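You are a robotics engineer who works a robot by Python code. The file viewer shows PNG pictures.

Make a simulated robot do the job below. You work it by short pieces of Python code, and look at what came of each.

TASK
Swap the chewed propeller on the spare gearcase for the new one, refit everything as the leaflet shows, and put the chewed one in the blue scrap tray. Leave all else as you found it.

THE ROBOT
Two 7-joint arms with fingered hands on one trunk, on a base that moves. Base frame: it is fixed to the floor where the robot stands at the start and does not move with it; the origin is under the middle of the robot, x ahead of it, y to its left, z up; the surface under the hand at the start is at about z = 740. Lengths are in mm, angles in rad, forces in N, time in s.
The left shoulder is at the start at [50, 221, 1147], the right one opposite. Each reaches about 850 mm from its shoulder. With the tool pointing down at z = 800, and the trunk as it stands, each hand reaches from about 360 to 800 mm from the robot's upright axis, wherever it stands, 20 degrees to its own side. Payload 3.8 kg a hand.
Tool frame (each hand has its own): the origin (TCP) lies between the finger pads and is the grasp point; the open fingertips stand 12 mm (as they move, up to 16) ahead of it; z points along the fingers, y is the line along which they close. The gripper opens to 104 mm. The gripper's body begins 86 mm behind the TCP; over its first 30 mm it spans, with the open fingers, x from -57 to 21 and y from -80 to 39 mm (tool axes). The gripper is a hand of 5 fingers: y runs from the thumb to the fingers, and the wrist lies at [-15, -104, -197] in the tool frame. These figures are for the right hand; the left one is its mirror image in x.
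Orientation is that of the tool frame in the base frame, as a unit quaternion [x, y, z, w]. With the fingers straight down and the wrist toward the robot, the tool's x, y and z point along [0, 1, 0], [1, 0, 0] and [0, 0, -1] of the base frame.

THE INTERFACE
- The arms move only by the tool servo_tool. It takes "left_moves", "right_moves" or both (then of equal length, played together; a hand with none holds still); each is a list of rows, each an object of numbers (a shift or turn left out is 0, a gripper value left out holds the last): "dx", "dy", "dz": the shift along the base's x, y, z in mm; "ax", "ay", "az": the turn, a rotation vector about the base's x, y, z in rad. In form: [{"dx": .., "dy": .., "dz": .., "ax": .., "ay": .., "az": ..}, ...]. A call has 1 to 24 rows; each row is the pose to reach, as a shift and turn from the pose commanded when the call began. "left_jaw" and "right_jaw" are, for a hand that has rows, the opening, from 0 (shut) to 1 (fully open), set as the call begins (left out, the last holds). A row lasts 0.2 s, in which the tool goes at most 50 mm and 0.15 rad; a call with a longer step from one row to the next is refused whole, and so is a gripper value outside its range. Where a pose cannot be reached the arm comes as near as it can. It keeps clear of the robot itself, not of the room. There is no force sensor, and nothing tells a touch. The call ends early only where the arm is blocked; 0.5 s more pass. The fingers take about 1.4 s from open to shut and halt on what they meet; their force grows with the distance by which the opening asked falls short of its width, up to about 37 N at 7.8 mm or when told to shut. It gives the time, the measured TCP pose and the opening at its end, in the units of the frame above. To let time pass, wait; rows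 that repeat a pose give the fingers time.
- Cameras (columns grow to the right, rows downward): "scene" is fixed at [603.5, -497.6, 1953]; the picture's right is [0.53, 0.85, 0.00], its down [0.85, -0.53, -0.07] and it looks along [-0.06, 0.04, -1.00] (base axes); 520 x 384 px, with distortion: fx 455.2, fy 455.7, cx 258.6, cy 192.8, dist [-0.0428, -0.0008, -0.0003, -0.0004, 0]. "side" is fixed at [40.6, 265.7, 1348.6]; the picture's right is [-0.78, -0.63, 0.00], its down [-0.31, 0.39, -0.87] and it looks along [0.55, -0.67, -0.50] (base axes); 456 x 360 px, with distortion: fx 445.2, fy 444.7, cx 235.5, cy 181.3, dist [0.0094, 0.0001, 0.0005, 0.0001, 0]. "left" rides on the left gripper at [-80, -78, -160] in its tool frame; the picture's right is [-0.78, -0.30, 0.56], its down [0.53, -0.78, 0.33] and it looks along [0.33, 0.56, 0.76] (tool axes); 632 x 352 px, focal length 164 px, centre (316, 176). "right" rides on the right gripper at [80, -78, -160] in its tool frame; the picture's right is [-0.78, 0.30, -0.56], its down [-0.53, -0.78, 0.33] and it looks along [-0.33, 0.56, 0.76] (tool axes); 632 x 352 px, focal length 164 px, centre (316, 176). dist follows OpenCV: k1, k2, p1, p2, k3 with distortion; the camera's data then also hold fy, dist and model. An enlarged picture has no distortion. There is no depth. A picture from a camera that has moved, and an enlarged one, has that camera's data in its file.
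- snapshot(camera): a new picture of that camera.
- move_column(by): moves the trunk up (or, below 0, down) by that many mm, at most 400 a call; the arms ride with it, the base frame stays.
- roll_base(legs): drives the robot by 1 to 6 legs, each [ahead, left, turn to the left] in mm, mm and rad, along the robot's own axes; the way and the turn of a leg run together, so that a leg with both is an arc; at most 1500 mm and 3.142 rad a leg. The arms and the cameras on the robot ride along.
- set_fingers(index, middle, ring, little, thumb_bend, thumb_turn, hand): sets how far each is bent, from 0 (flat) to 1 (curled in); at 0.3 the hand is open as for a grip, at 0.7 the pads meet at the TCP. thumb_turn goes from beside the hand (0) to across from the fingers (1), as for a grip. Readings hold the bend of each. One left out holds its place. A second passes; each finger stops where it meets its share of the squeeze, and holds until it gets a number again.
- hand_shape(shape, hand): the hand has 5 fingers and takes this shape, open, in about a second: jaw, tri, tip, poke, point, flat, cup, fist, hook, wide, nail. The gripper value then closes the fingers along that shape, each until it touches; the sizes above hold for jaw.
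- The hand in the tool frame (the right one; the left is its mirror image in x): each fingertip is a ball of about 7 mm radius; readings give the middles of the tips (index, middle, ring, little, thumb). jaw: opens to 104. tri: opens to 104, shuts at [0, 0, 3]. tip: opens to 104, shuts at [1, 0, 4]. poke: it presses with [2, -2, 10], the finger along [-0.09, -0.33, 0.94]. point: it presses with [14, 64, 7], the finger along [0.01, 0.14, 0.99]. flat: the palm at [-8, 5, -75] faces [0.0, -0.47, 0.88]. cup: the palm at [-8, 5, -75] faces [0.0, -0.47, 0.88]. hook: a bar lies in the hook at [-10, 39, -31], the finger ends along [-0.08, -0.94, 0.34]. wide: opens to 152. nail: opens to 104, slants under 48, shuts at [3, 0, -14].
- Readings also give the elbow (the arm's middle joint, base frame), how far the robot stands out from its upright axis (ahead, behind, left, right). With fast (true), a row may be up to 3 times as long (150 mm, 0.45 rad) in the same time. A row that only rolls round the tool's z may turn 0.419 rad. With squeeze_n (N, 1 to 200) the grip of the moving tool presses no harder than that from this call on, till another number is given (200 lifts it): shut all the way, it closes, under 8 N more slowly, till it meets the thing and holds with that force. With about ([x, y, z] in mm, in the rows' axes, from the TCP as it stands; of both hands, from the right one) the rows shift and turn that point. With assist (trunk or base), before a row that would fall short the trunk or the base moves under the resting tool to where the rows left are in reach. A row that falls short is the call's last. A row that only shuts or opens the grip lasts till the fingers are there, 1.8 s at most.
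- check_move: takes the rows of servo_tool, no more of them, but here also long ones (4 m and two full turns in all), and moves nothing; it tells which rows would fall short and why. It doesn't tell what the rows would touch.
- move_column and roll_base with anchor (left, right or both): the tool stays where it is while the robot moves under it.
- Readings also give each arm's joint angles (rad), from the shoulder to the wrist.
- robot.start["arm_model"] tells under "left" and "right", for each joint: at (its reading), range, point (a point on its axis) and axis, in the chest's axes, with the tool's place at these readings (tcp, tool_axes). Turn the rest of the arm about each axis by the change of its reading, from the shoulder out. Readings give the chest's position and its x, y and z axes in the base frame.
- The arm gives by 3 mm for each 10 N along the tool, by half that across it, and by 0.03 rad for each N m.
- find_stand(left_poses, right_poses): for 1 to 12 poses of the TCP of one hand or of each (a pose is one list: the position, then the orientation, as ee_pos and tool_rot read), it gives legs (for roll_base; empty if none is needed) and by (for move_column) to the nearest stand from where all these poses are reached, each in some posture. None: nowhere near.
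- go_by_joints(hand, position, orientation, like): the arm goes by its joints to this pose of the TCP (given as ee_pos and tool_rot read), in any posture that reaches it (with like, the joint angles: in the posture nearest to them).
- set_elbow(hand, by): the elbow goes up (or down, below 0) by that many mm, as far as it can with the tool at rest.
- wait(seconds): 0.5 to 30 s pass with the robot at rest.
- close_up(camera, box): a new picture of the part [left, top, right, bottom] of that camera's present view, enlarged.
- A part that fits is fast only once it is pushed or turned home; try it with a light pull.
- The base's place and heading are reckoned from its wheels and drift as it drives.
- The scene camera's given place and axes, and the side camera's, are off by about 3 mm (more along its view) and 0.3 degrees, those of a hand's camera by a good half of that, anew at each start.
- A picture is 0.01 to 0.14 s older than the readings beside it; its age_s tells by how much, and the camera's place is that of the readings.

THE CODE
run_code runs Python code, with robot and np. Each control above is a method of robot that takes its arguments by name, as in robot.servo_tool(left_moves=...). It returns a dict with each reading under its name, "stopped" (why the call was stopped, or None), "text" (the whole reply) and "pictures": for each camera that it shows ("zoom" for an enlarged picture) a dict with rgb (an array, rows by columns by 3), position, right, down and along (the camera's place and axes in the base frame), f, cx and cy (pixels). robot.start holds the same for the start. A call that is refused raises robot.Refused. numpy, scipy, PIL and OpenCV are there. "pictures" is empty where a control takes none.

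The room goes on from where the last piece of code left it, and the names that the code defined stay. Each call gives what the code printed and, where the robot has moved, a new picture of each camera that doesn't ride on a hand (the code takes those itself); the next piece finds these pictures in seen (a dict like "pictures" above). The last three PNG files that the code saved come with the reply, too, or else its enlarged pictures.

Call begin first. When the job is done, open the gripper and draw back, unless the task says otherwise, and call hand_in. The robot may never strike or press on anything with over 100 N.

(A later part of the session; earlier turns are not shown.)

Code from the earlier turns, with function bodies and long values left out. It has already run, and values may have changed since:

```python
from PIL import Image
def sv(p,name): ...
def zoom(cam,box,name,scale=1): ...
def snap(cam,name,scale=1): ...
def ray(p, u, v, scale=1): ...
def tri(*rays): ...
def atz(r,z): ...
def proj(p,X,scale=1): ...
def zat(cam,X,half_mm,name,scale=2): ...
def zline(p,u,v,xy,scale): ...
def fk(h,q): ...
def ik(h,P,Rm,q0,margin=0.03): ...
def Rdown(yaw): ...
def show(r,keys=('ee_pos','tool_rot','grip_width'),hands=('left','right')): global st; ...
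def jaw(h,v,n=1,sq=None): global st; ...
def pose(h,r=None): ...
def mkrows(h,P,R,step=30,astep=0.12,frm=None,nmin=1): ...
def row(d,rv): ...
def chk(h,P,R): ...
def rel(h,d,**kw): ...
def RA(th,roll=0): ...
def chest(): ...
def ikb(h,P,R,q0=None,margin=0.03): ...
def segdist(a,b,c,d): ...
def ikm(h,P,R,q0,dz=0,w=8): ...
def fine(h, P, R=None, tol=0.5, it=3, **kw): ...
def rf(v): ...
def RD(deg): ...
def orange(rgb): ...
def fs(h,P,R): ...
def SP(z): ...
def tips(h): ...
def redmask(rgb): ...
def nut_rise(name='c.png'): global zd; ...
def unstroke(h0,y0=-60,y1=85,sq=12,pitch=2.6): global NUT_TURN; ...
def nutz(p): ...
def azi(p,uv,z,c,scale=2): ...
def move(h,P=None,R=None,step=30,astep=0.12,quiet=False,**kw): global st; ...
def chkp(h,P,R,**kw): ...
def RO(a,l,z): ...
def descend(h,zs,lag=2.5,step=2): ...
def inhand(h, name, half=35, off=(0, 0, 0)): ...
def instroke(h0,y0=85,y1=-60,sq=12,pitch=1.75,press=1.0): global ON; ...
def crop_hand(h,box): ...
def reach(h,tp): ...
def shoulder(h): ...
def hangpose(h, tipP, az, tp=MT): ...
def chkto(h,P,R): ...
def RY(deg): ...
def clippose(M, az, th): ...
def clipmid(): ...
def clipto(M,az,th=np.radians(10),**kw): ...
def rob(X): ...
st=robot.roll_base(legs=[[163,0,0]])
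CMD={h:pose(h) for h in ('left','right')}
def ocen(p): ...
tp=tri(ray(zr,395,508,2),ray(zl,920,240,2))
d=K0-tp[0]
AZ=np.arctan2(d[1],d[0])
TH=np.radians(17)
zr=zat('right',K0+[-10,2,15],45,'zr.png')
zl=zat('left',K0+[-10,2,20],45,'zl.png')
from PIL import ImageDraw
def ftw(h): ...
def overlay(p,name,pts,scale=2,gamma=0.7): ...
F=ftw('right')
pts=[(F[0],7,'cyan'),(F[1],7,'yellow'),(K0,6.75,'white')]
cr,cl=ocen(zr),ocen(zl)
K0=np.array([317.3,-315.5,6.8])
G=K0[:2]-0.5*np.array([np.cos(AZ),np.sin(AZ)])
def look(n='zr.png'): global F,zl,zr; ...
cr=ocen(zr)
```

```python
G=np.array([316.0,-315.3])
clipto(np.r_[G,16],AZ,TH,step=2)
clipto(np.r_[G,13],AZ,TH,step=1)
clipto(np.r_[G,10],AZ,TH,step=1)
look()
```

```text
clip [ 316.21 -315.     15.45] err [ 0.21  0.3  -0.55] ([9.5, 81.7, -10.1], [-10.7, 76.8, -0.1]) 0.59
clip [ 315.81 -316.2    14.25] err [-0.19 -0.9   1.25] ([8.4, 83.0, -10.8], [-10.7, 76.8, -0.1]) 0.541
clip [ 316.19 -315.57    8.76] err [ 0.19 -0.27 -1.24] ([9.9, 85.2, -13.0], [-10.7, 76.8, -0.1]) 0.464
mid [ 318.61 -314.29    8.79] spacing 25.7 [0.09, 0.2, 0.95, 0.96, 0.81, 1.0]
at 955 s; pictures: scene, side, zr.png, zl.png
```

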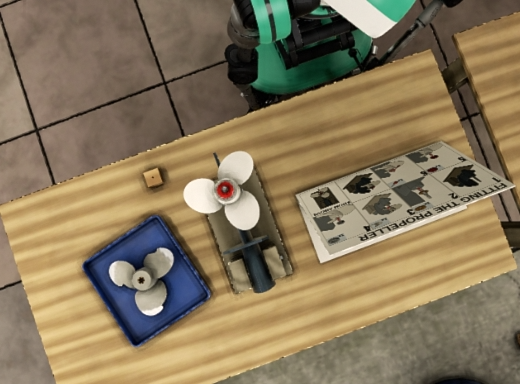

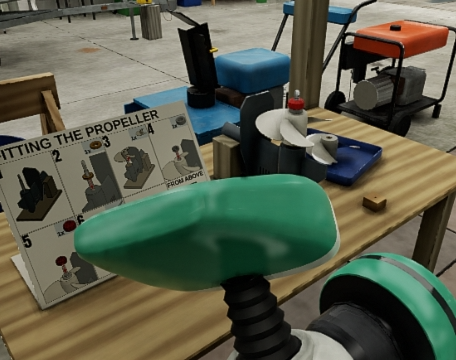

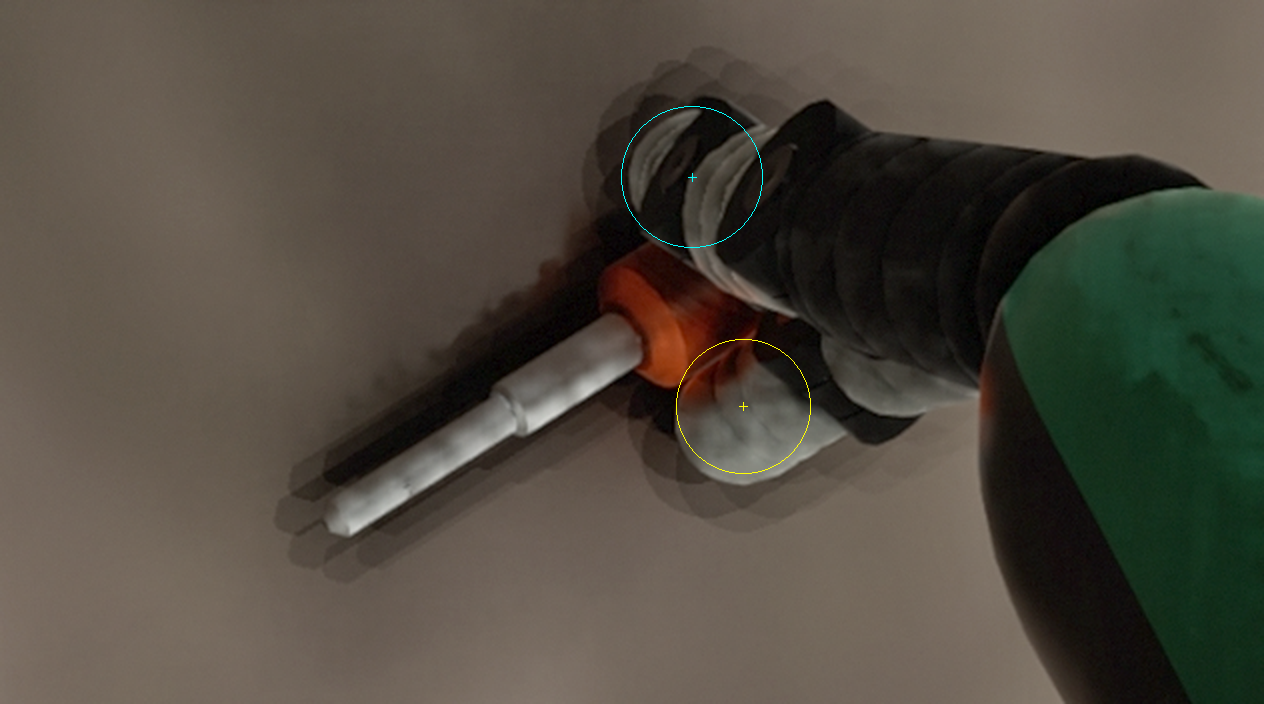

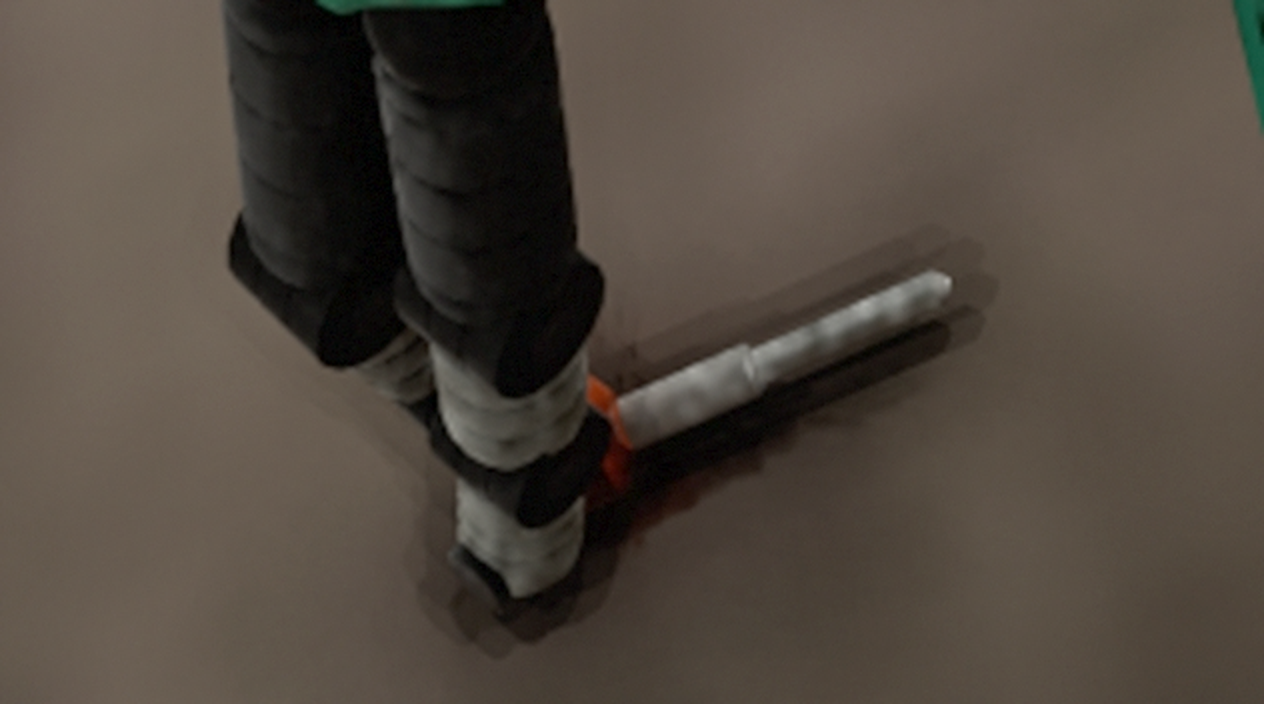

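```python
print(F[0],F[1])
clipto(np.r_[G,7.5],AZ,TH,step=1)
F=ftw('right'); print(F[0],F[1],np.linalg.norm(F[0]-F[1]))
look()
```

```text
[ 321.86 -301.86    9.32] [ 315.37 -326.72    8.25]
clip [ 318.11 -314.87    9.45] err [2.11 0.43 1.95] ([7.9, 90.1, -16.8], [-10.9, 75.4, 1.1]) 0.44
[ 330.11 -300.87   11.4 ] [ 315.69 -326.85    8.62] 29.83186216111897
mid [ 322.9  -313.86   10.01] spacing 29.8 [0.05, 0.21, 0.95, 0.96, 0.8, 1.0]
at 960 s; pictures: scene, side, zr.png, zl.png
```

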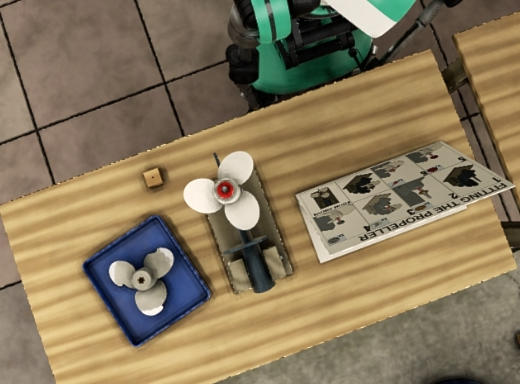

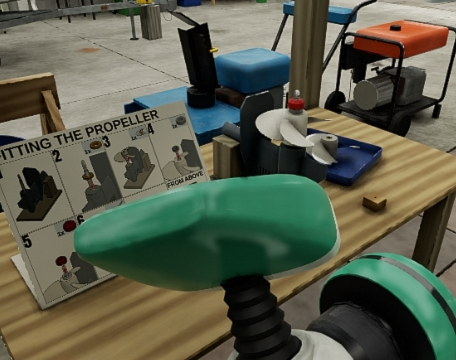

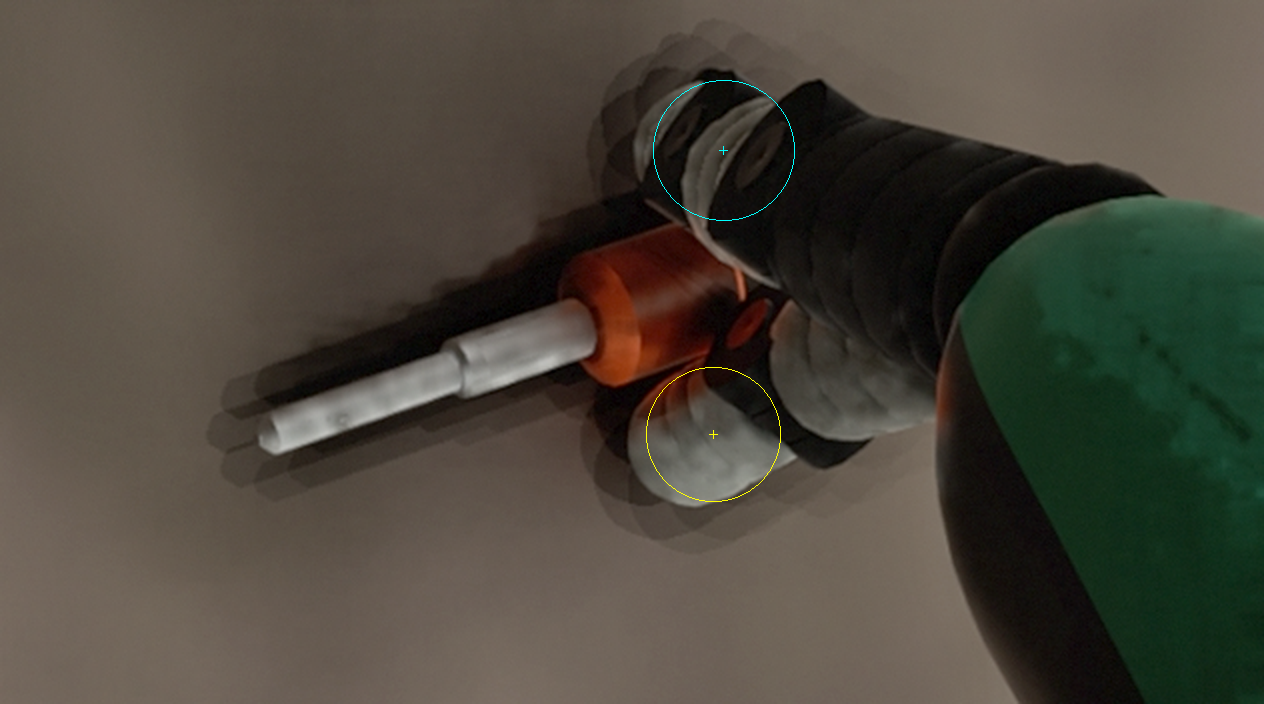

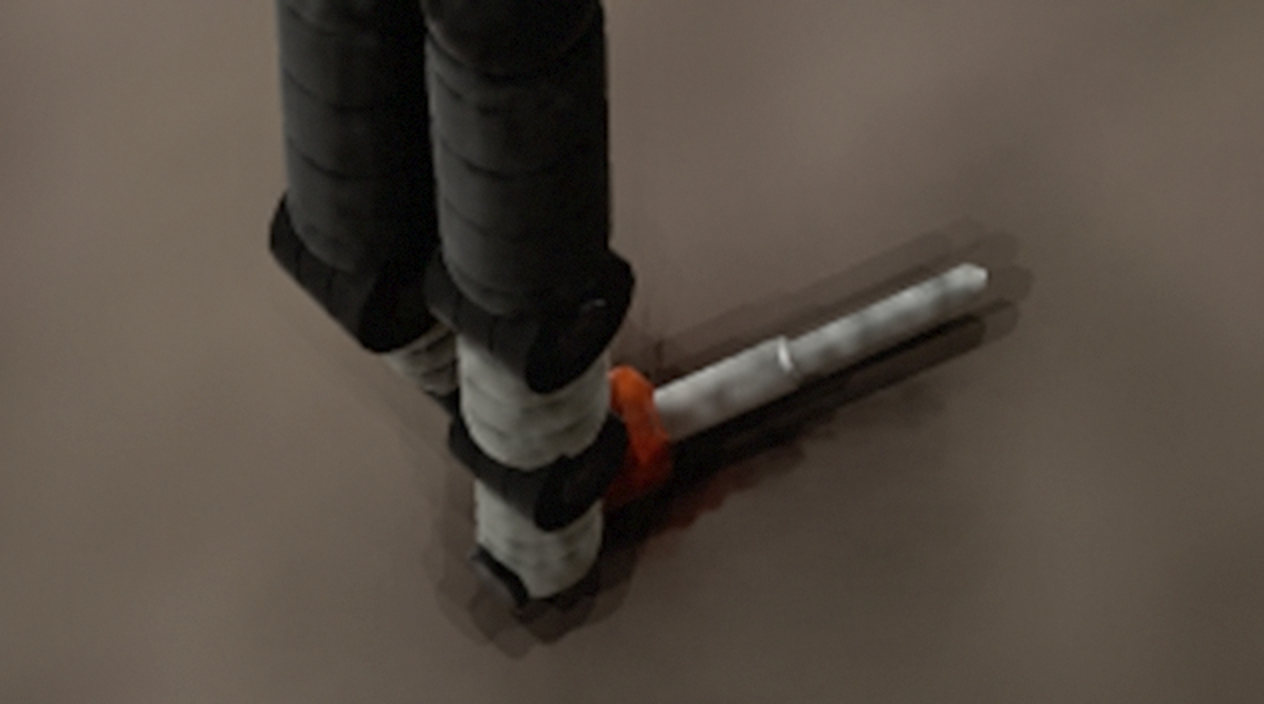

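```python
for z in (10,13,17,25):
    clipto(np.r_[G,z],AZ,TH,step=1.0)
look()
```

```text
clip [ 317.45 -316.     11.34] err [ 1.45 -0.7   1.34] ([7.7, 92.0, -18.4], [-10.7, 77.0, 0.5]) 0.485
clip [ 316.25 -315.7    12.84] err [ 0.25 -0.4  -0.16] ([7.7, 92.0, -18.4], [-10.0, 76.4, 1.2]) 0.539
clip [ 314.85 -316.7    16.84] err [-1.15 -1.4  -0.16] ([7.7, 92.0, -18.4], [-10.0, 76.4, 1.2]) 0.604
clip [ 316.21 -313.6    25.95] err [0.21 1.7  0.95] ([7.7, 92.0, -18.4], [-10.0, 76.4, 1.2]) 0.719
mid [ 322.46 -311.81   26.3 ] spacing 30.7 [0.03, 0.2, 0.95, 0.96, 0.79, 1.0]
at 969 s; pictures: scene, side, zr.png, zl.png
```

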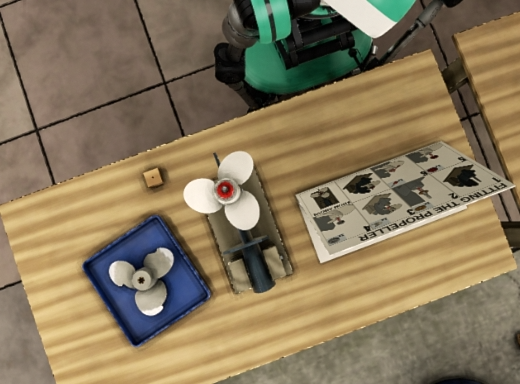

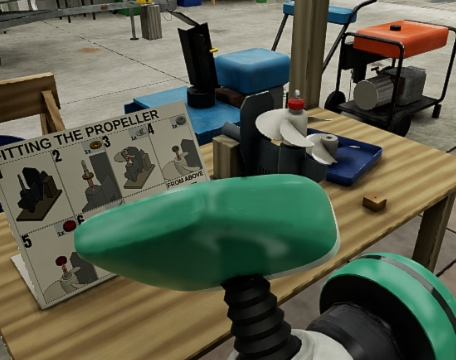

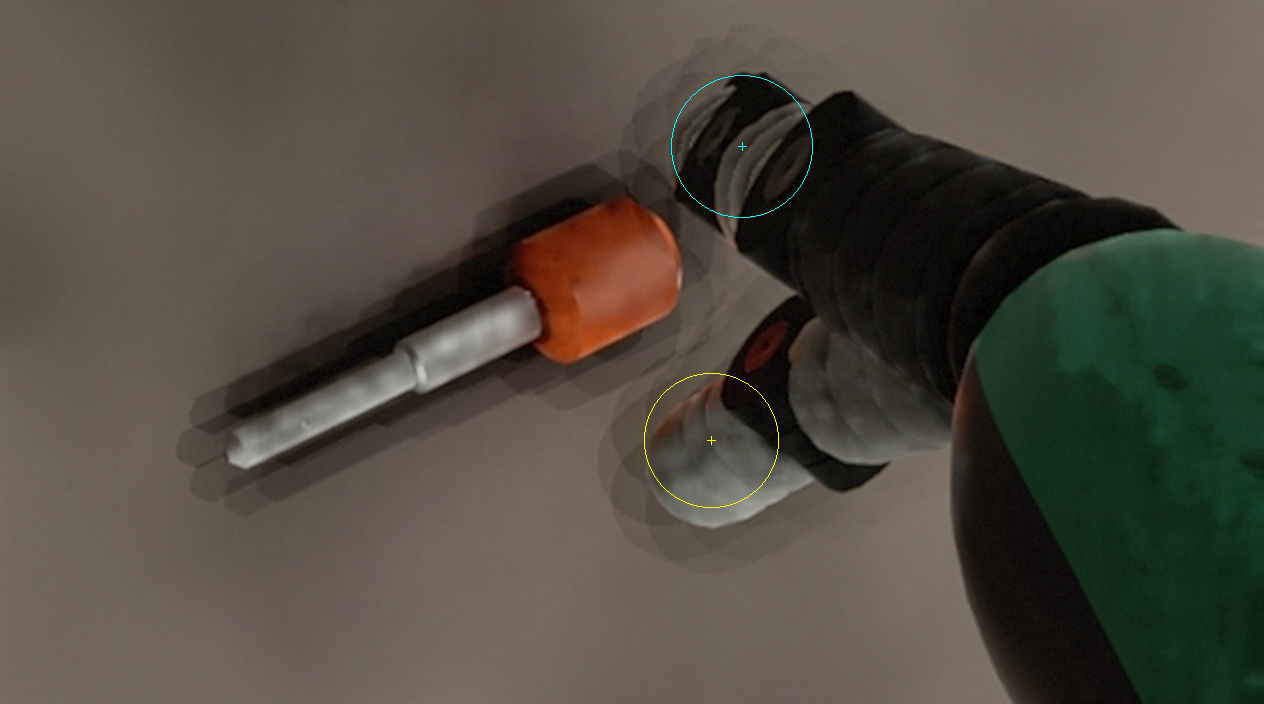

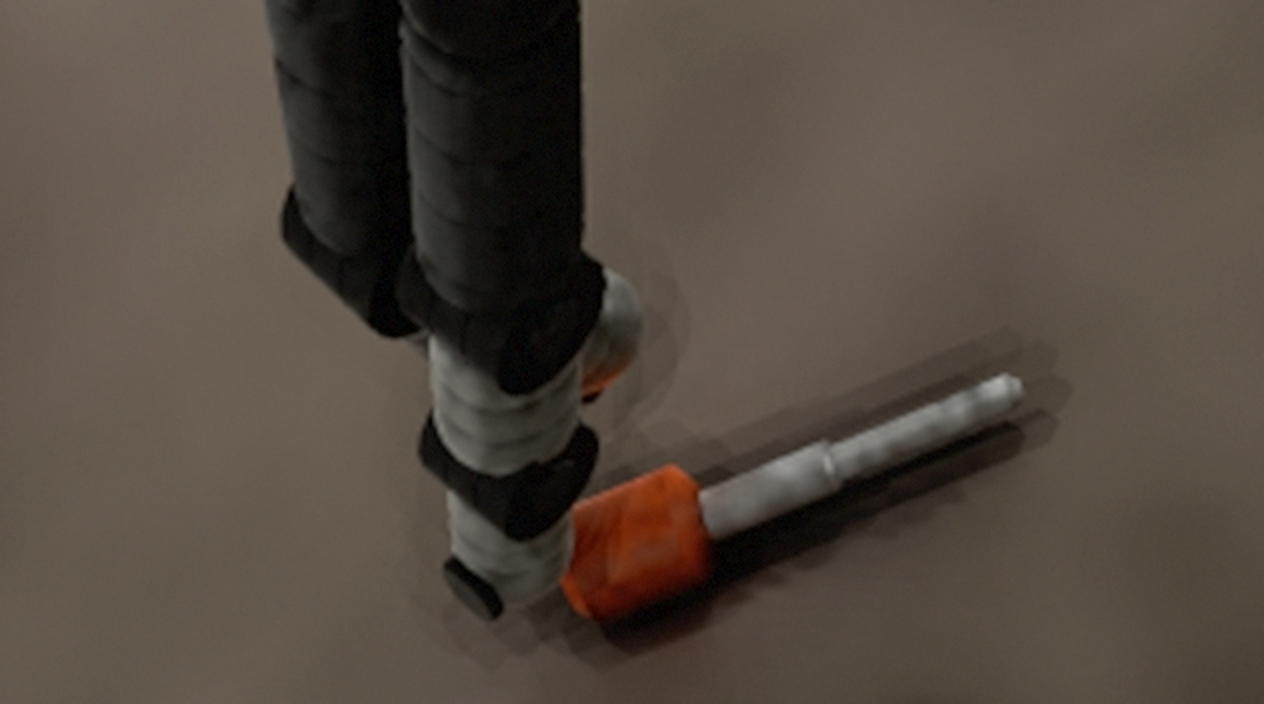

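```python
clipto(np.r_[G,45],AZ,TH,step=5)
move('right',CMD['right'][0],None,quiet=True,squeeze_n=12)
tab={}
for b_ in (0.10,0.07,0.05,0.02):
    st=robot.set_fingers(index=b_,middle=0.21,hand='right')
    f=np.array(st['right_fingertips']); tab[b_]=f[:2]
    print(b_,st['right_bend'][:2],f[0],f[1],'%.1f'%np.linalg.norm(f[0]-f[1]))
zr=zat('right',K0+[-15,2,0],35,'zr.png'); zl=zat('left',K0+[-15,2,0],35,'zl.png')
cr,cl=ocen(zr),ocen(zl); print(atz(ray(zr,*cr,1),6.8),atz(ray(zl,*cl,1),6.8))
```

```text
clip [ 317.65 -316.2    44.84] err [ 1.65 -0.9  -0.16] ([7.7, 92.0, -18.4], [-10.0, 76.4, 1.2]) 0.916
0.1 [0.09, 0.21] [  9.4  85.8 -12.6] [-10.8  74.6   0.6] 26.6
0.07 [0.09, 0.21] [  9.4  85.8 -12.6] [-10.8  74.6   0.6] 26.6
0.05 [0.09, 0.21] [  9.7  86.1 -12.4] [-10.8  74.6   0.6] 26.9
0.02 [0.08, 0.21] [ 10.6  85.7 -14.3] [-10.8  74.6   0.6] 28.3
[ 320.48 -310.54    6.8 ] [ 321.9  -309.95    6.8 ]
at 977 s; pictures: scene, side, zr.png, zl.png
```

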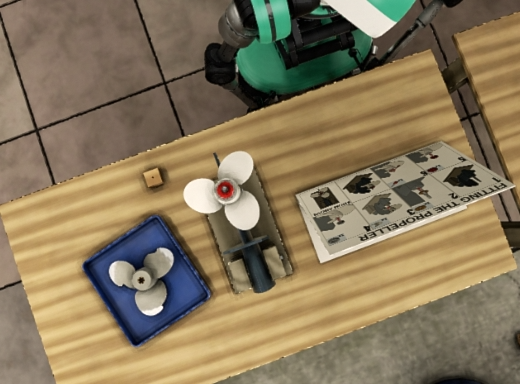

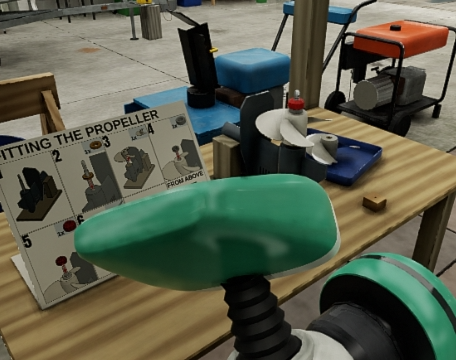

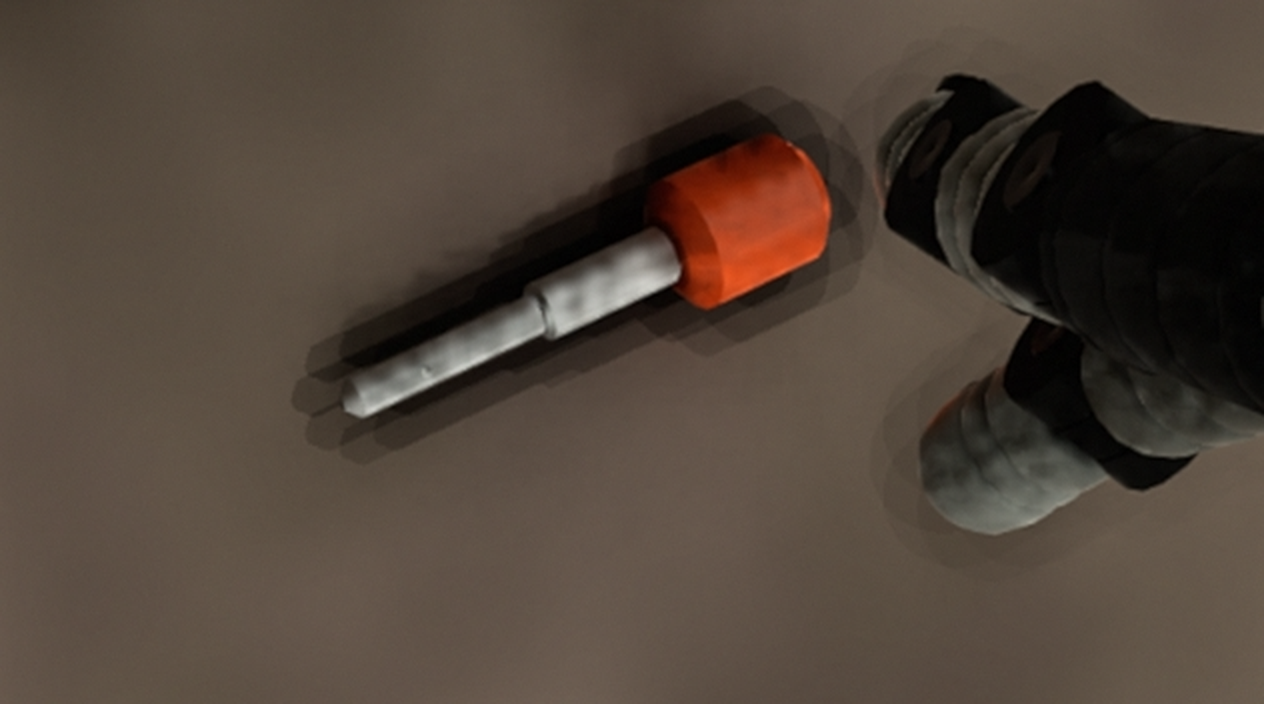

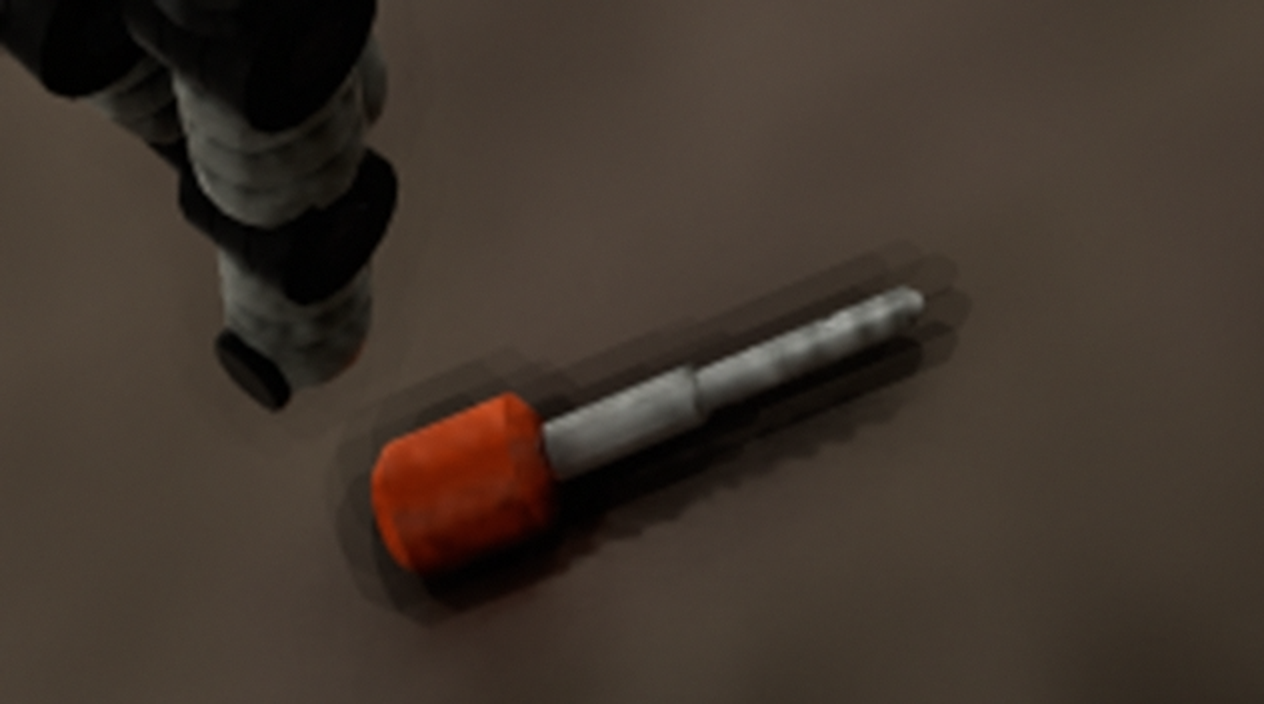

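```python
tp=tri(ray(zr,355,400,2),ray(zl,912,300,2)); kc=tri(ray(zr,*cr,1),ray(zl,*cl,1)); print(tp,kc)
d=kc[0]-tp[0]; print('az',np.degrees(np.arctan2(d[1],d[0])))
def sf(**kw):
    global st
    st=robot.set_fingers(hand='right',**kw)
    f=np.array(st['right_fingertips'])
    print(kw,st['right_bend'][:2],f[0],f[1],'%.1f'%np.linalg.norm(f[0]-f[1])); return f
sf(middle=0.36,index=0.0)
for m_ in (0.28,0.24,0.21,0.19): f=sf(middle=m_)
```

```text
(array([ 276.88, -300.15,    2.98]), [0.16, 0.16]) (array([ 321.83, -311.85,    4.6 ]), [0.39, 0.39])
az -14.58515349633598
{'middle': 0.36, 'index': 0.0} [0.01, 0.32] [ 11.1  95.  -24. ] [-11.   56.    4.9] 53.3
{'middle': 0.28} [0.0, 0.28] [ 11.   96.3 -24.5] [-11.3  61.6   4.5] 50.4
{'middle': 0.24} [0.0, 0.24] [ 11.   96.3 -24.5] [-10.4  68.6   3.2] 44.6
{'middle': 0.21} [0.0, 0.21] [ 11.   96.3 -24.5] [-11.4  74.    1.1] 40.7
{'middle': 0.19} [0.0, 0.19] [ 11.   96.3 -24.5] [-11.   76.2  -0.1] 38.5
at 985 s; pictures: scene, side
```

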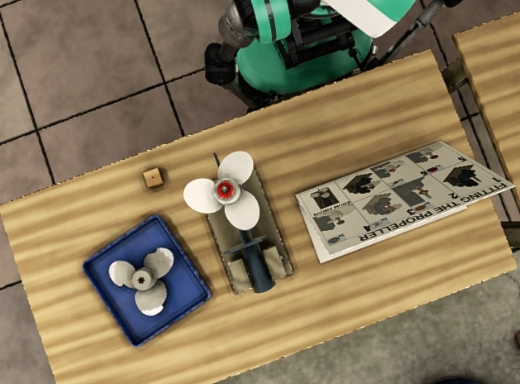

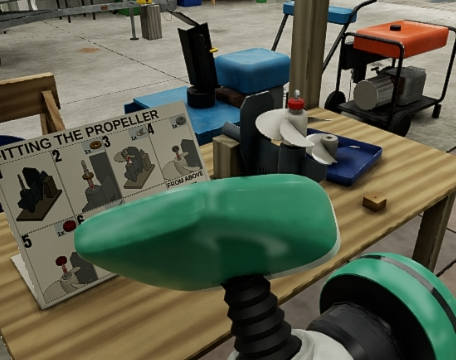

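```python
f=sf(index=0.035)
FI=np.array([10.3,86.7,-14.0]); FM=np.array([-11.0,76.2,-0.1]); print(np.linalg.norm(FI-FM))
K0=np.array([320.7,-310.6,6.8]); AZ=np.radians(-14.6)
b0=np.array([np.cos(AZ),np.sin(AZ),0]); e1=np.array([-np.sin(AZ),np.cos(AZ),0])
G=(K0-1.0*e1+0.5*b0)[:2]
for z in (45,22,7):
    P,R=clippose(np.r_[G,z],AZ,TH); print(z,chkto('right',P,R))
P,R=clippose(np.r_[G,9],AZ,TH)
for v in (f[0],FI,[9.5,81.7,-10.1],[9.3,76,-6],FM,f[4]): print(rob(P+R@np.array(v)))
clipto(np.r_[G,45],AZ,TH,step=5,astep=0.05)
clipto(np.r_[G,22],AZ,TH,step=3)
look()
```

```text
{'index': 0.035} [0.04, 0.19] [ 10.7  91.9 -20.4] [-11.   76.2  -0.1] 33.6
27.516358770738545
45 every row is in reach
22 every row is in reach
7 every row is in reach
[ 345.3 -258.4   11.4]
[ 339.4 -263.6    9. ]
[ 334.7 -267.9    8.6]
[ 329.  -272.     8.3]
[ 338.1 -291.1    9. ]
[ 281.1 -297.4   43.5]
clip [ 322.71 -312.26   44.93] err [ 1.78 -0.57 -0.07] ([10.7, 92.0, -19.8], [-11.0, 76.2, -0.1]) 0.922
clip [ 322.67 -311.83   22.67] err [ 1.74 -0.13  0.67] ([10.7, 92.0, -19.8], [-11.0, 76.2, -0.1]) 0.677
mid [ 326.02 -309.98   23.61] spacing 33.3 [0.04, 0.19, 0.95, 0.96, 0.79, 1.0]
at 992 s; pictures: scene, side, zr.png, zl.png
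```

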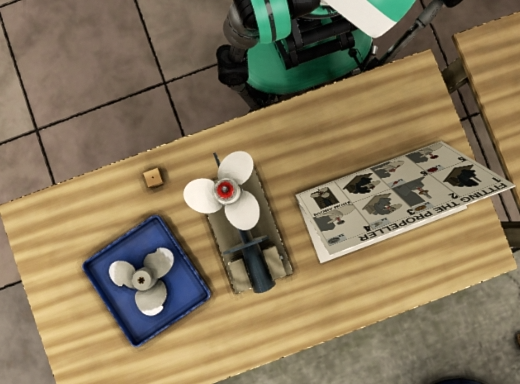

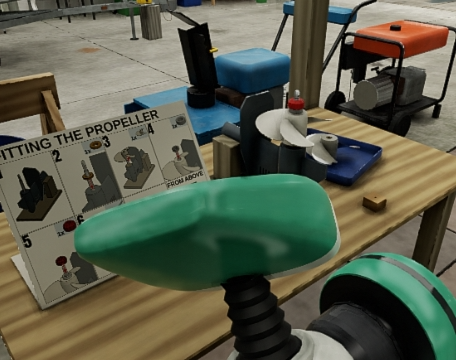

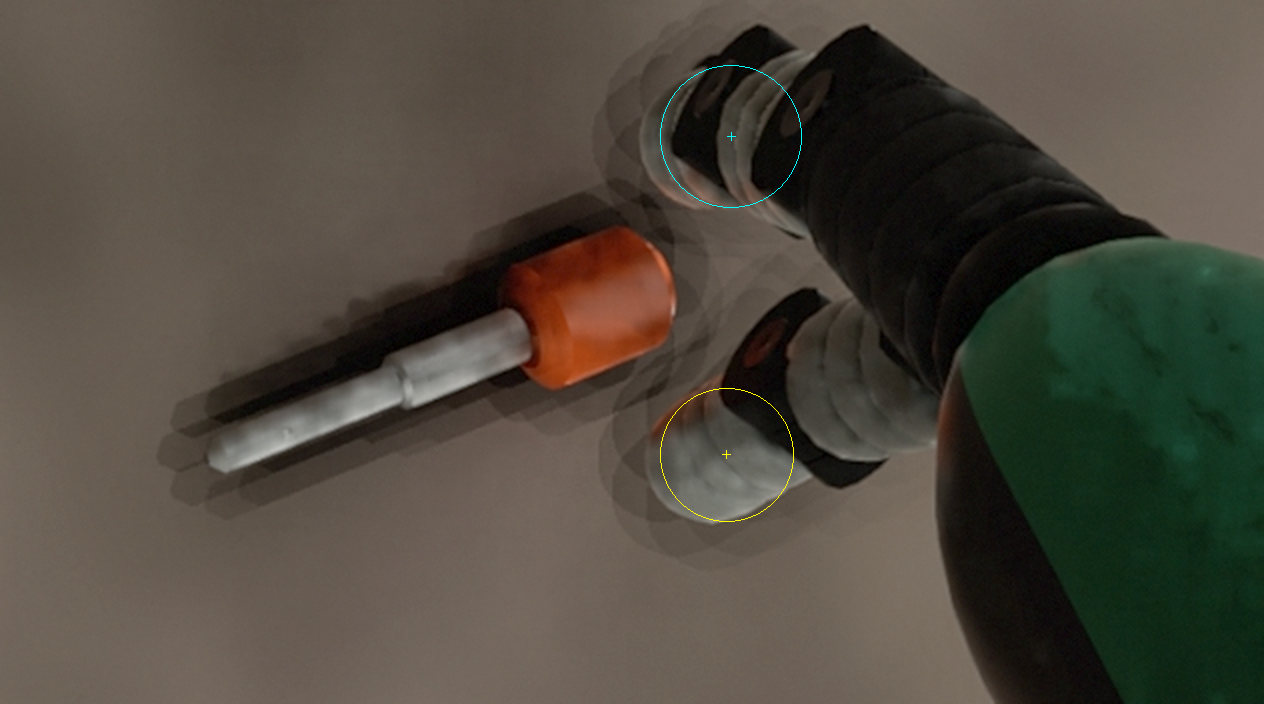

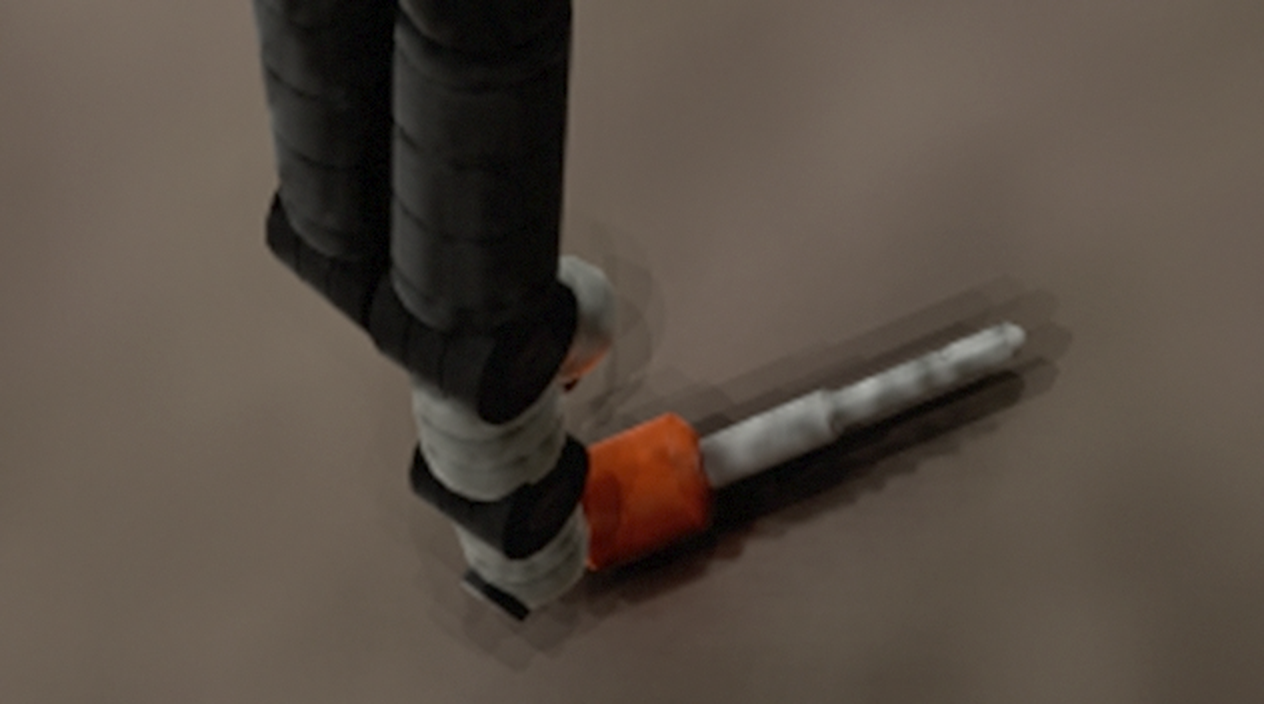

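```python
cr=ocen(zr); print(atz(ray(zr,*cr,1),6.8))
G=np.array([319.3,-311.3])
for z in (17,13,10,9):
    clipto(np.r_[G,z],AZ,TH,step=1.5)
look(); print(F[0],F[1])
```

```text
[ 320.59 -311.13    6.8 ]
clip [ 320.27 -311.83   17.97] err [ 0.97 -0.53  0.97] ([10.7, 92.0, -19.8], [-11.0, 76.2, -0.1]) 0.616
clip [ 319.97 -312.23   12.37] err [ 0.67 -0.93 -0.63] ([10.7, 92.0, -19.8], [-11.0, 76.2, -0.1]) 0.534
clip [ 320.57 -312.47   11.45] err [ 1.27 -1.17  1.45] ([10.7, 92.0, -19.8], [-11.0, 76.2, -0.1]) 0.497
clip [ 321.11 -311.11    9.44] err [1.81 0.19 0.44] ([10.7, 92.0, -19.8], [-11.0, 76.2, -0.1]) 0.468
mid [ 324.45 -309.26   10.39] spacing 33.3 [0.04, 0.19, 0.95, 0.96, 0.79, 1.0]
[ 331.22 -294.08   11.34] [ 317.67 -324.43    9.44]
at 999 s; pictures: scene, side, zr.png, zl.png
```

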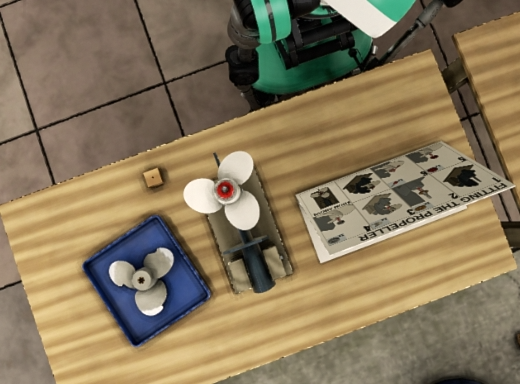

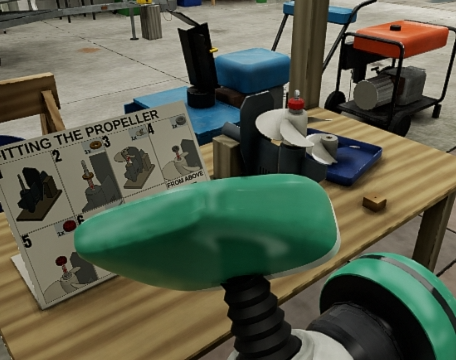

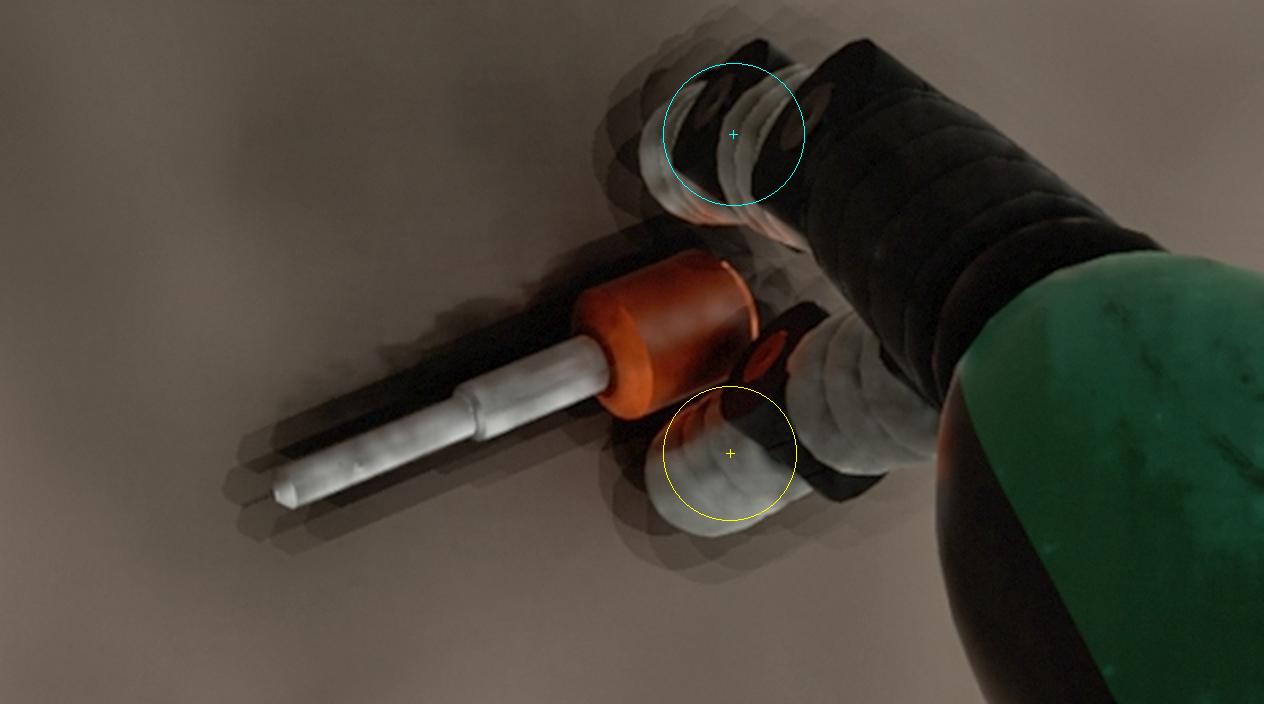

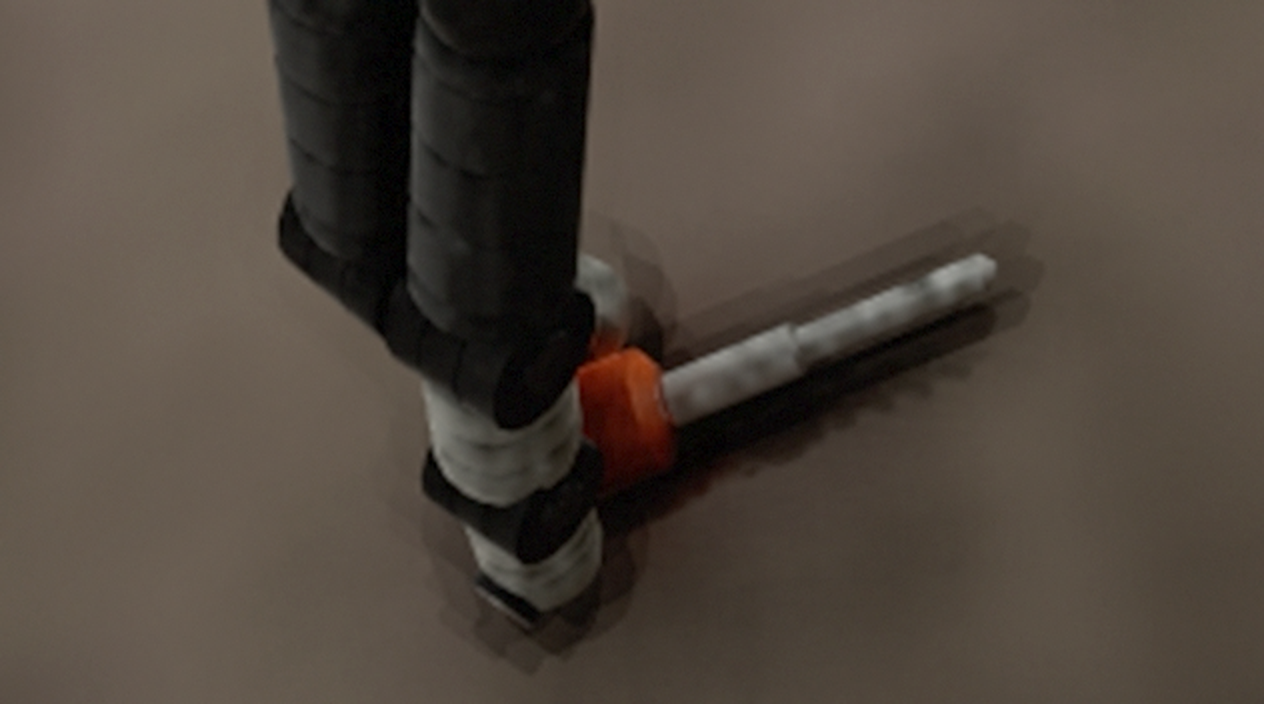

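```python
clipto(np.r_[G,8],AZ,TH,step=1.0)
sf(index=0.08); sf(index=0.12)
look(); print(F[0],F[1])
```

```text
clip [ 320.38 -312.56    8.42] err [ 1.08 -1.26  0.42] ([10.7, 92.0, -19.8], [-11.3, 76.1, 0.2]) 0.44
{'index': 0.08} [0.07, 0.18] [ 11.2  87.5 -16.1] [-12.2  79.2  -0.5] 29.3
{'index': 0.12} [0.09, 0.19] [  9.8  85.3 -13.2] [-11.2  76.4   1.4] 27.1
mid [ 322.85 -313.24    9.22] spacing 27.1 [0.09, 0.19, 0.95, 0.96, 0.8, 1.0]
[ 325.84 -300.06   10.02] [ 319.86 -326.42    8.42]
at 1005 s; pictures: scene, side, zr.png, zl.png
```

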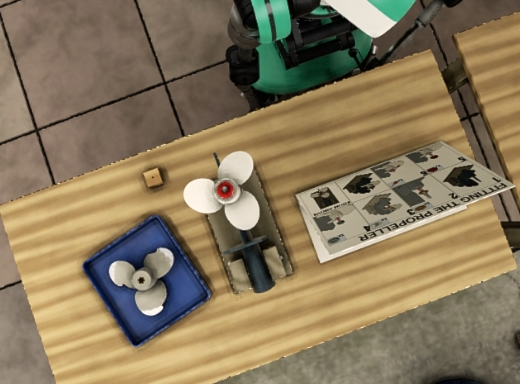

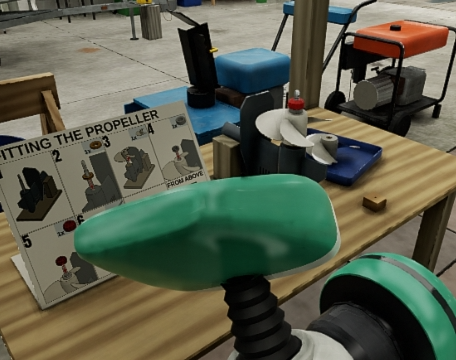

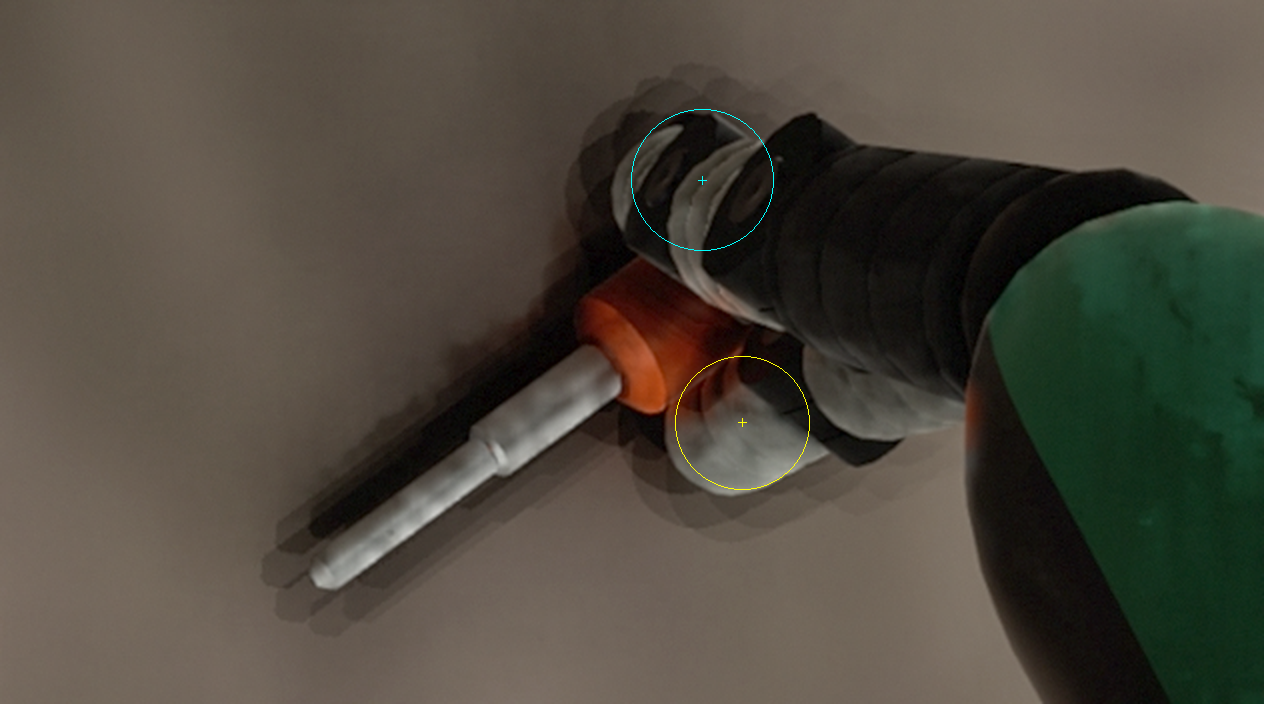

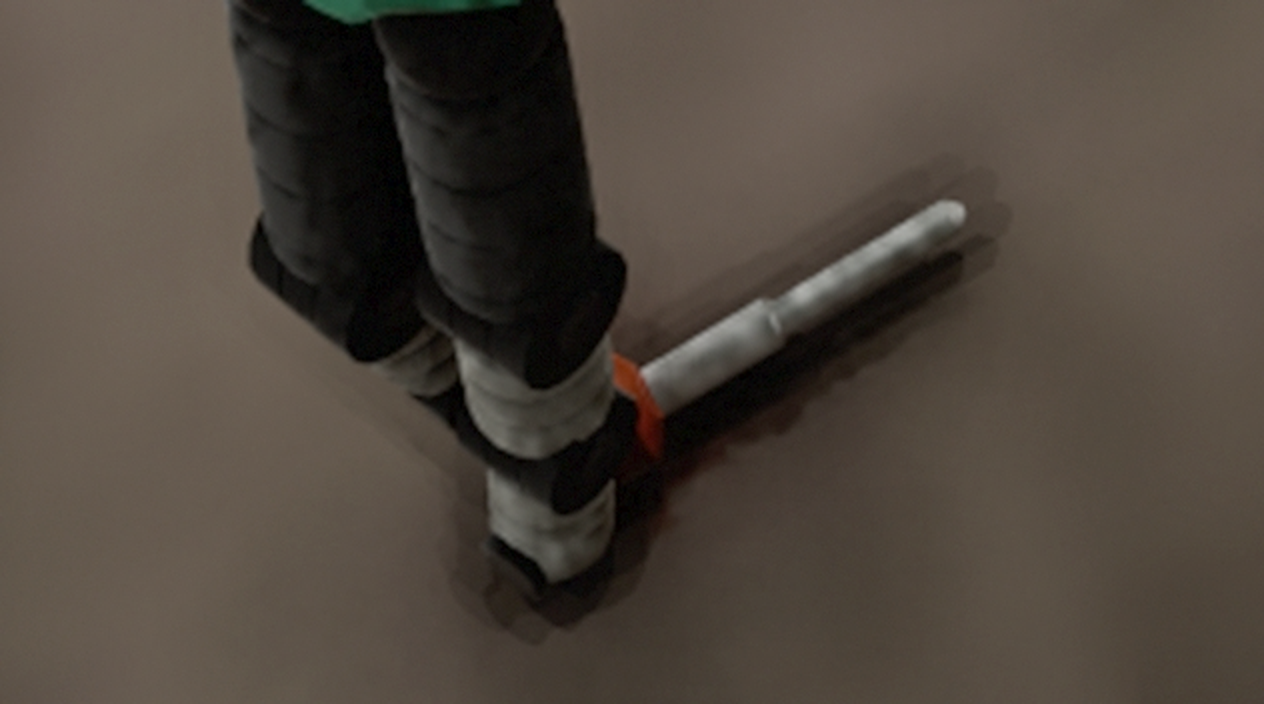

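```python
for z in (10,12):
    clipto(np.r_[G,z],AZ,TH,step=1.0)
sf(index=0.14)
for z in (16,24):
    clipto(np.r_[G,z],AZ,TH,step=1.5)
look(); print(F[0],F[1])
```

```text
clip [ 320.2  -311.42    9.98] err [ 0.9  -0.12 -0.02] ([8.6, 84.9, -13.0], [-10.9, 74.5, 2.2]) 0.471
clip [ 320.73 -309.98   10.86] err [ 1.43  1.32 -1.14] ([9.3, 86.3, -12.4], [-9.1, 74.6, 1.6]) 0.517
{'index': 0.14} [0.11, 0.21] [ 8.6 81.6 -9.9] [-9.1 74.6  1.6] 22.2
clip [ 320.8  -310.72   16.98] err [1.5  0.58 0.98] ([8.0, 78.3, -6.5], [-9.7, 76.0, 0.9]) 0.592
clip [ 320.93 -312.18   25.36] err [ 1.63 -0.88  1.36] ([9.1, 78.1, -6.0], [-9.1, 78.0, 1.0]) 0.702
mid [ 316.08 -314.35   23.32] spacing 19.5 [0.16, 0.19, 0.95, 0.96, 0.81, 1.0]
[ 314.33 -304.77   23.6 ] [ 317.84 -323.94   23.04]
at 1013 s; pictures: scene, side, zr.png, zl.png
```

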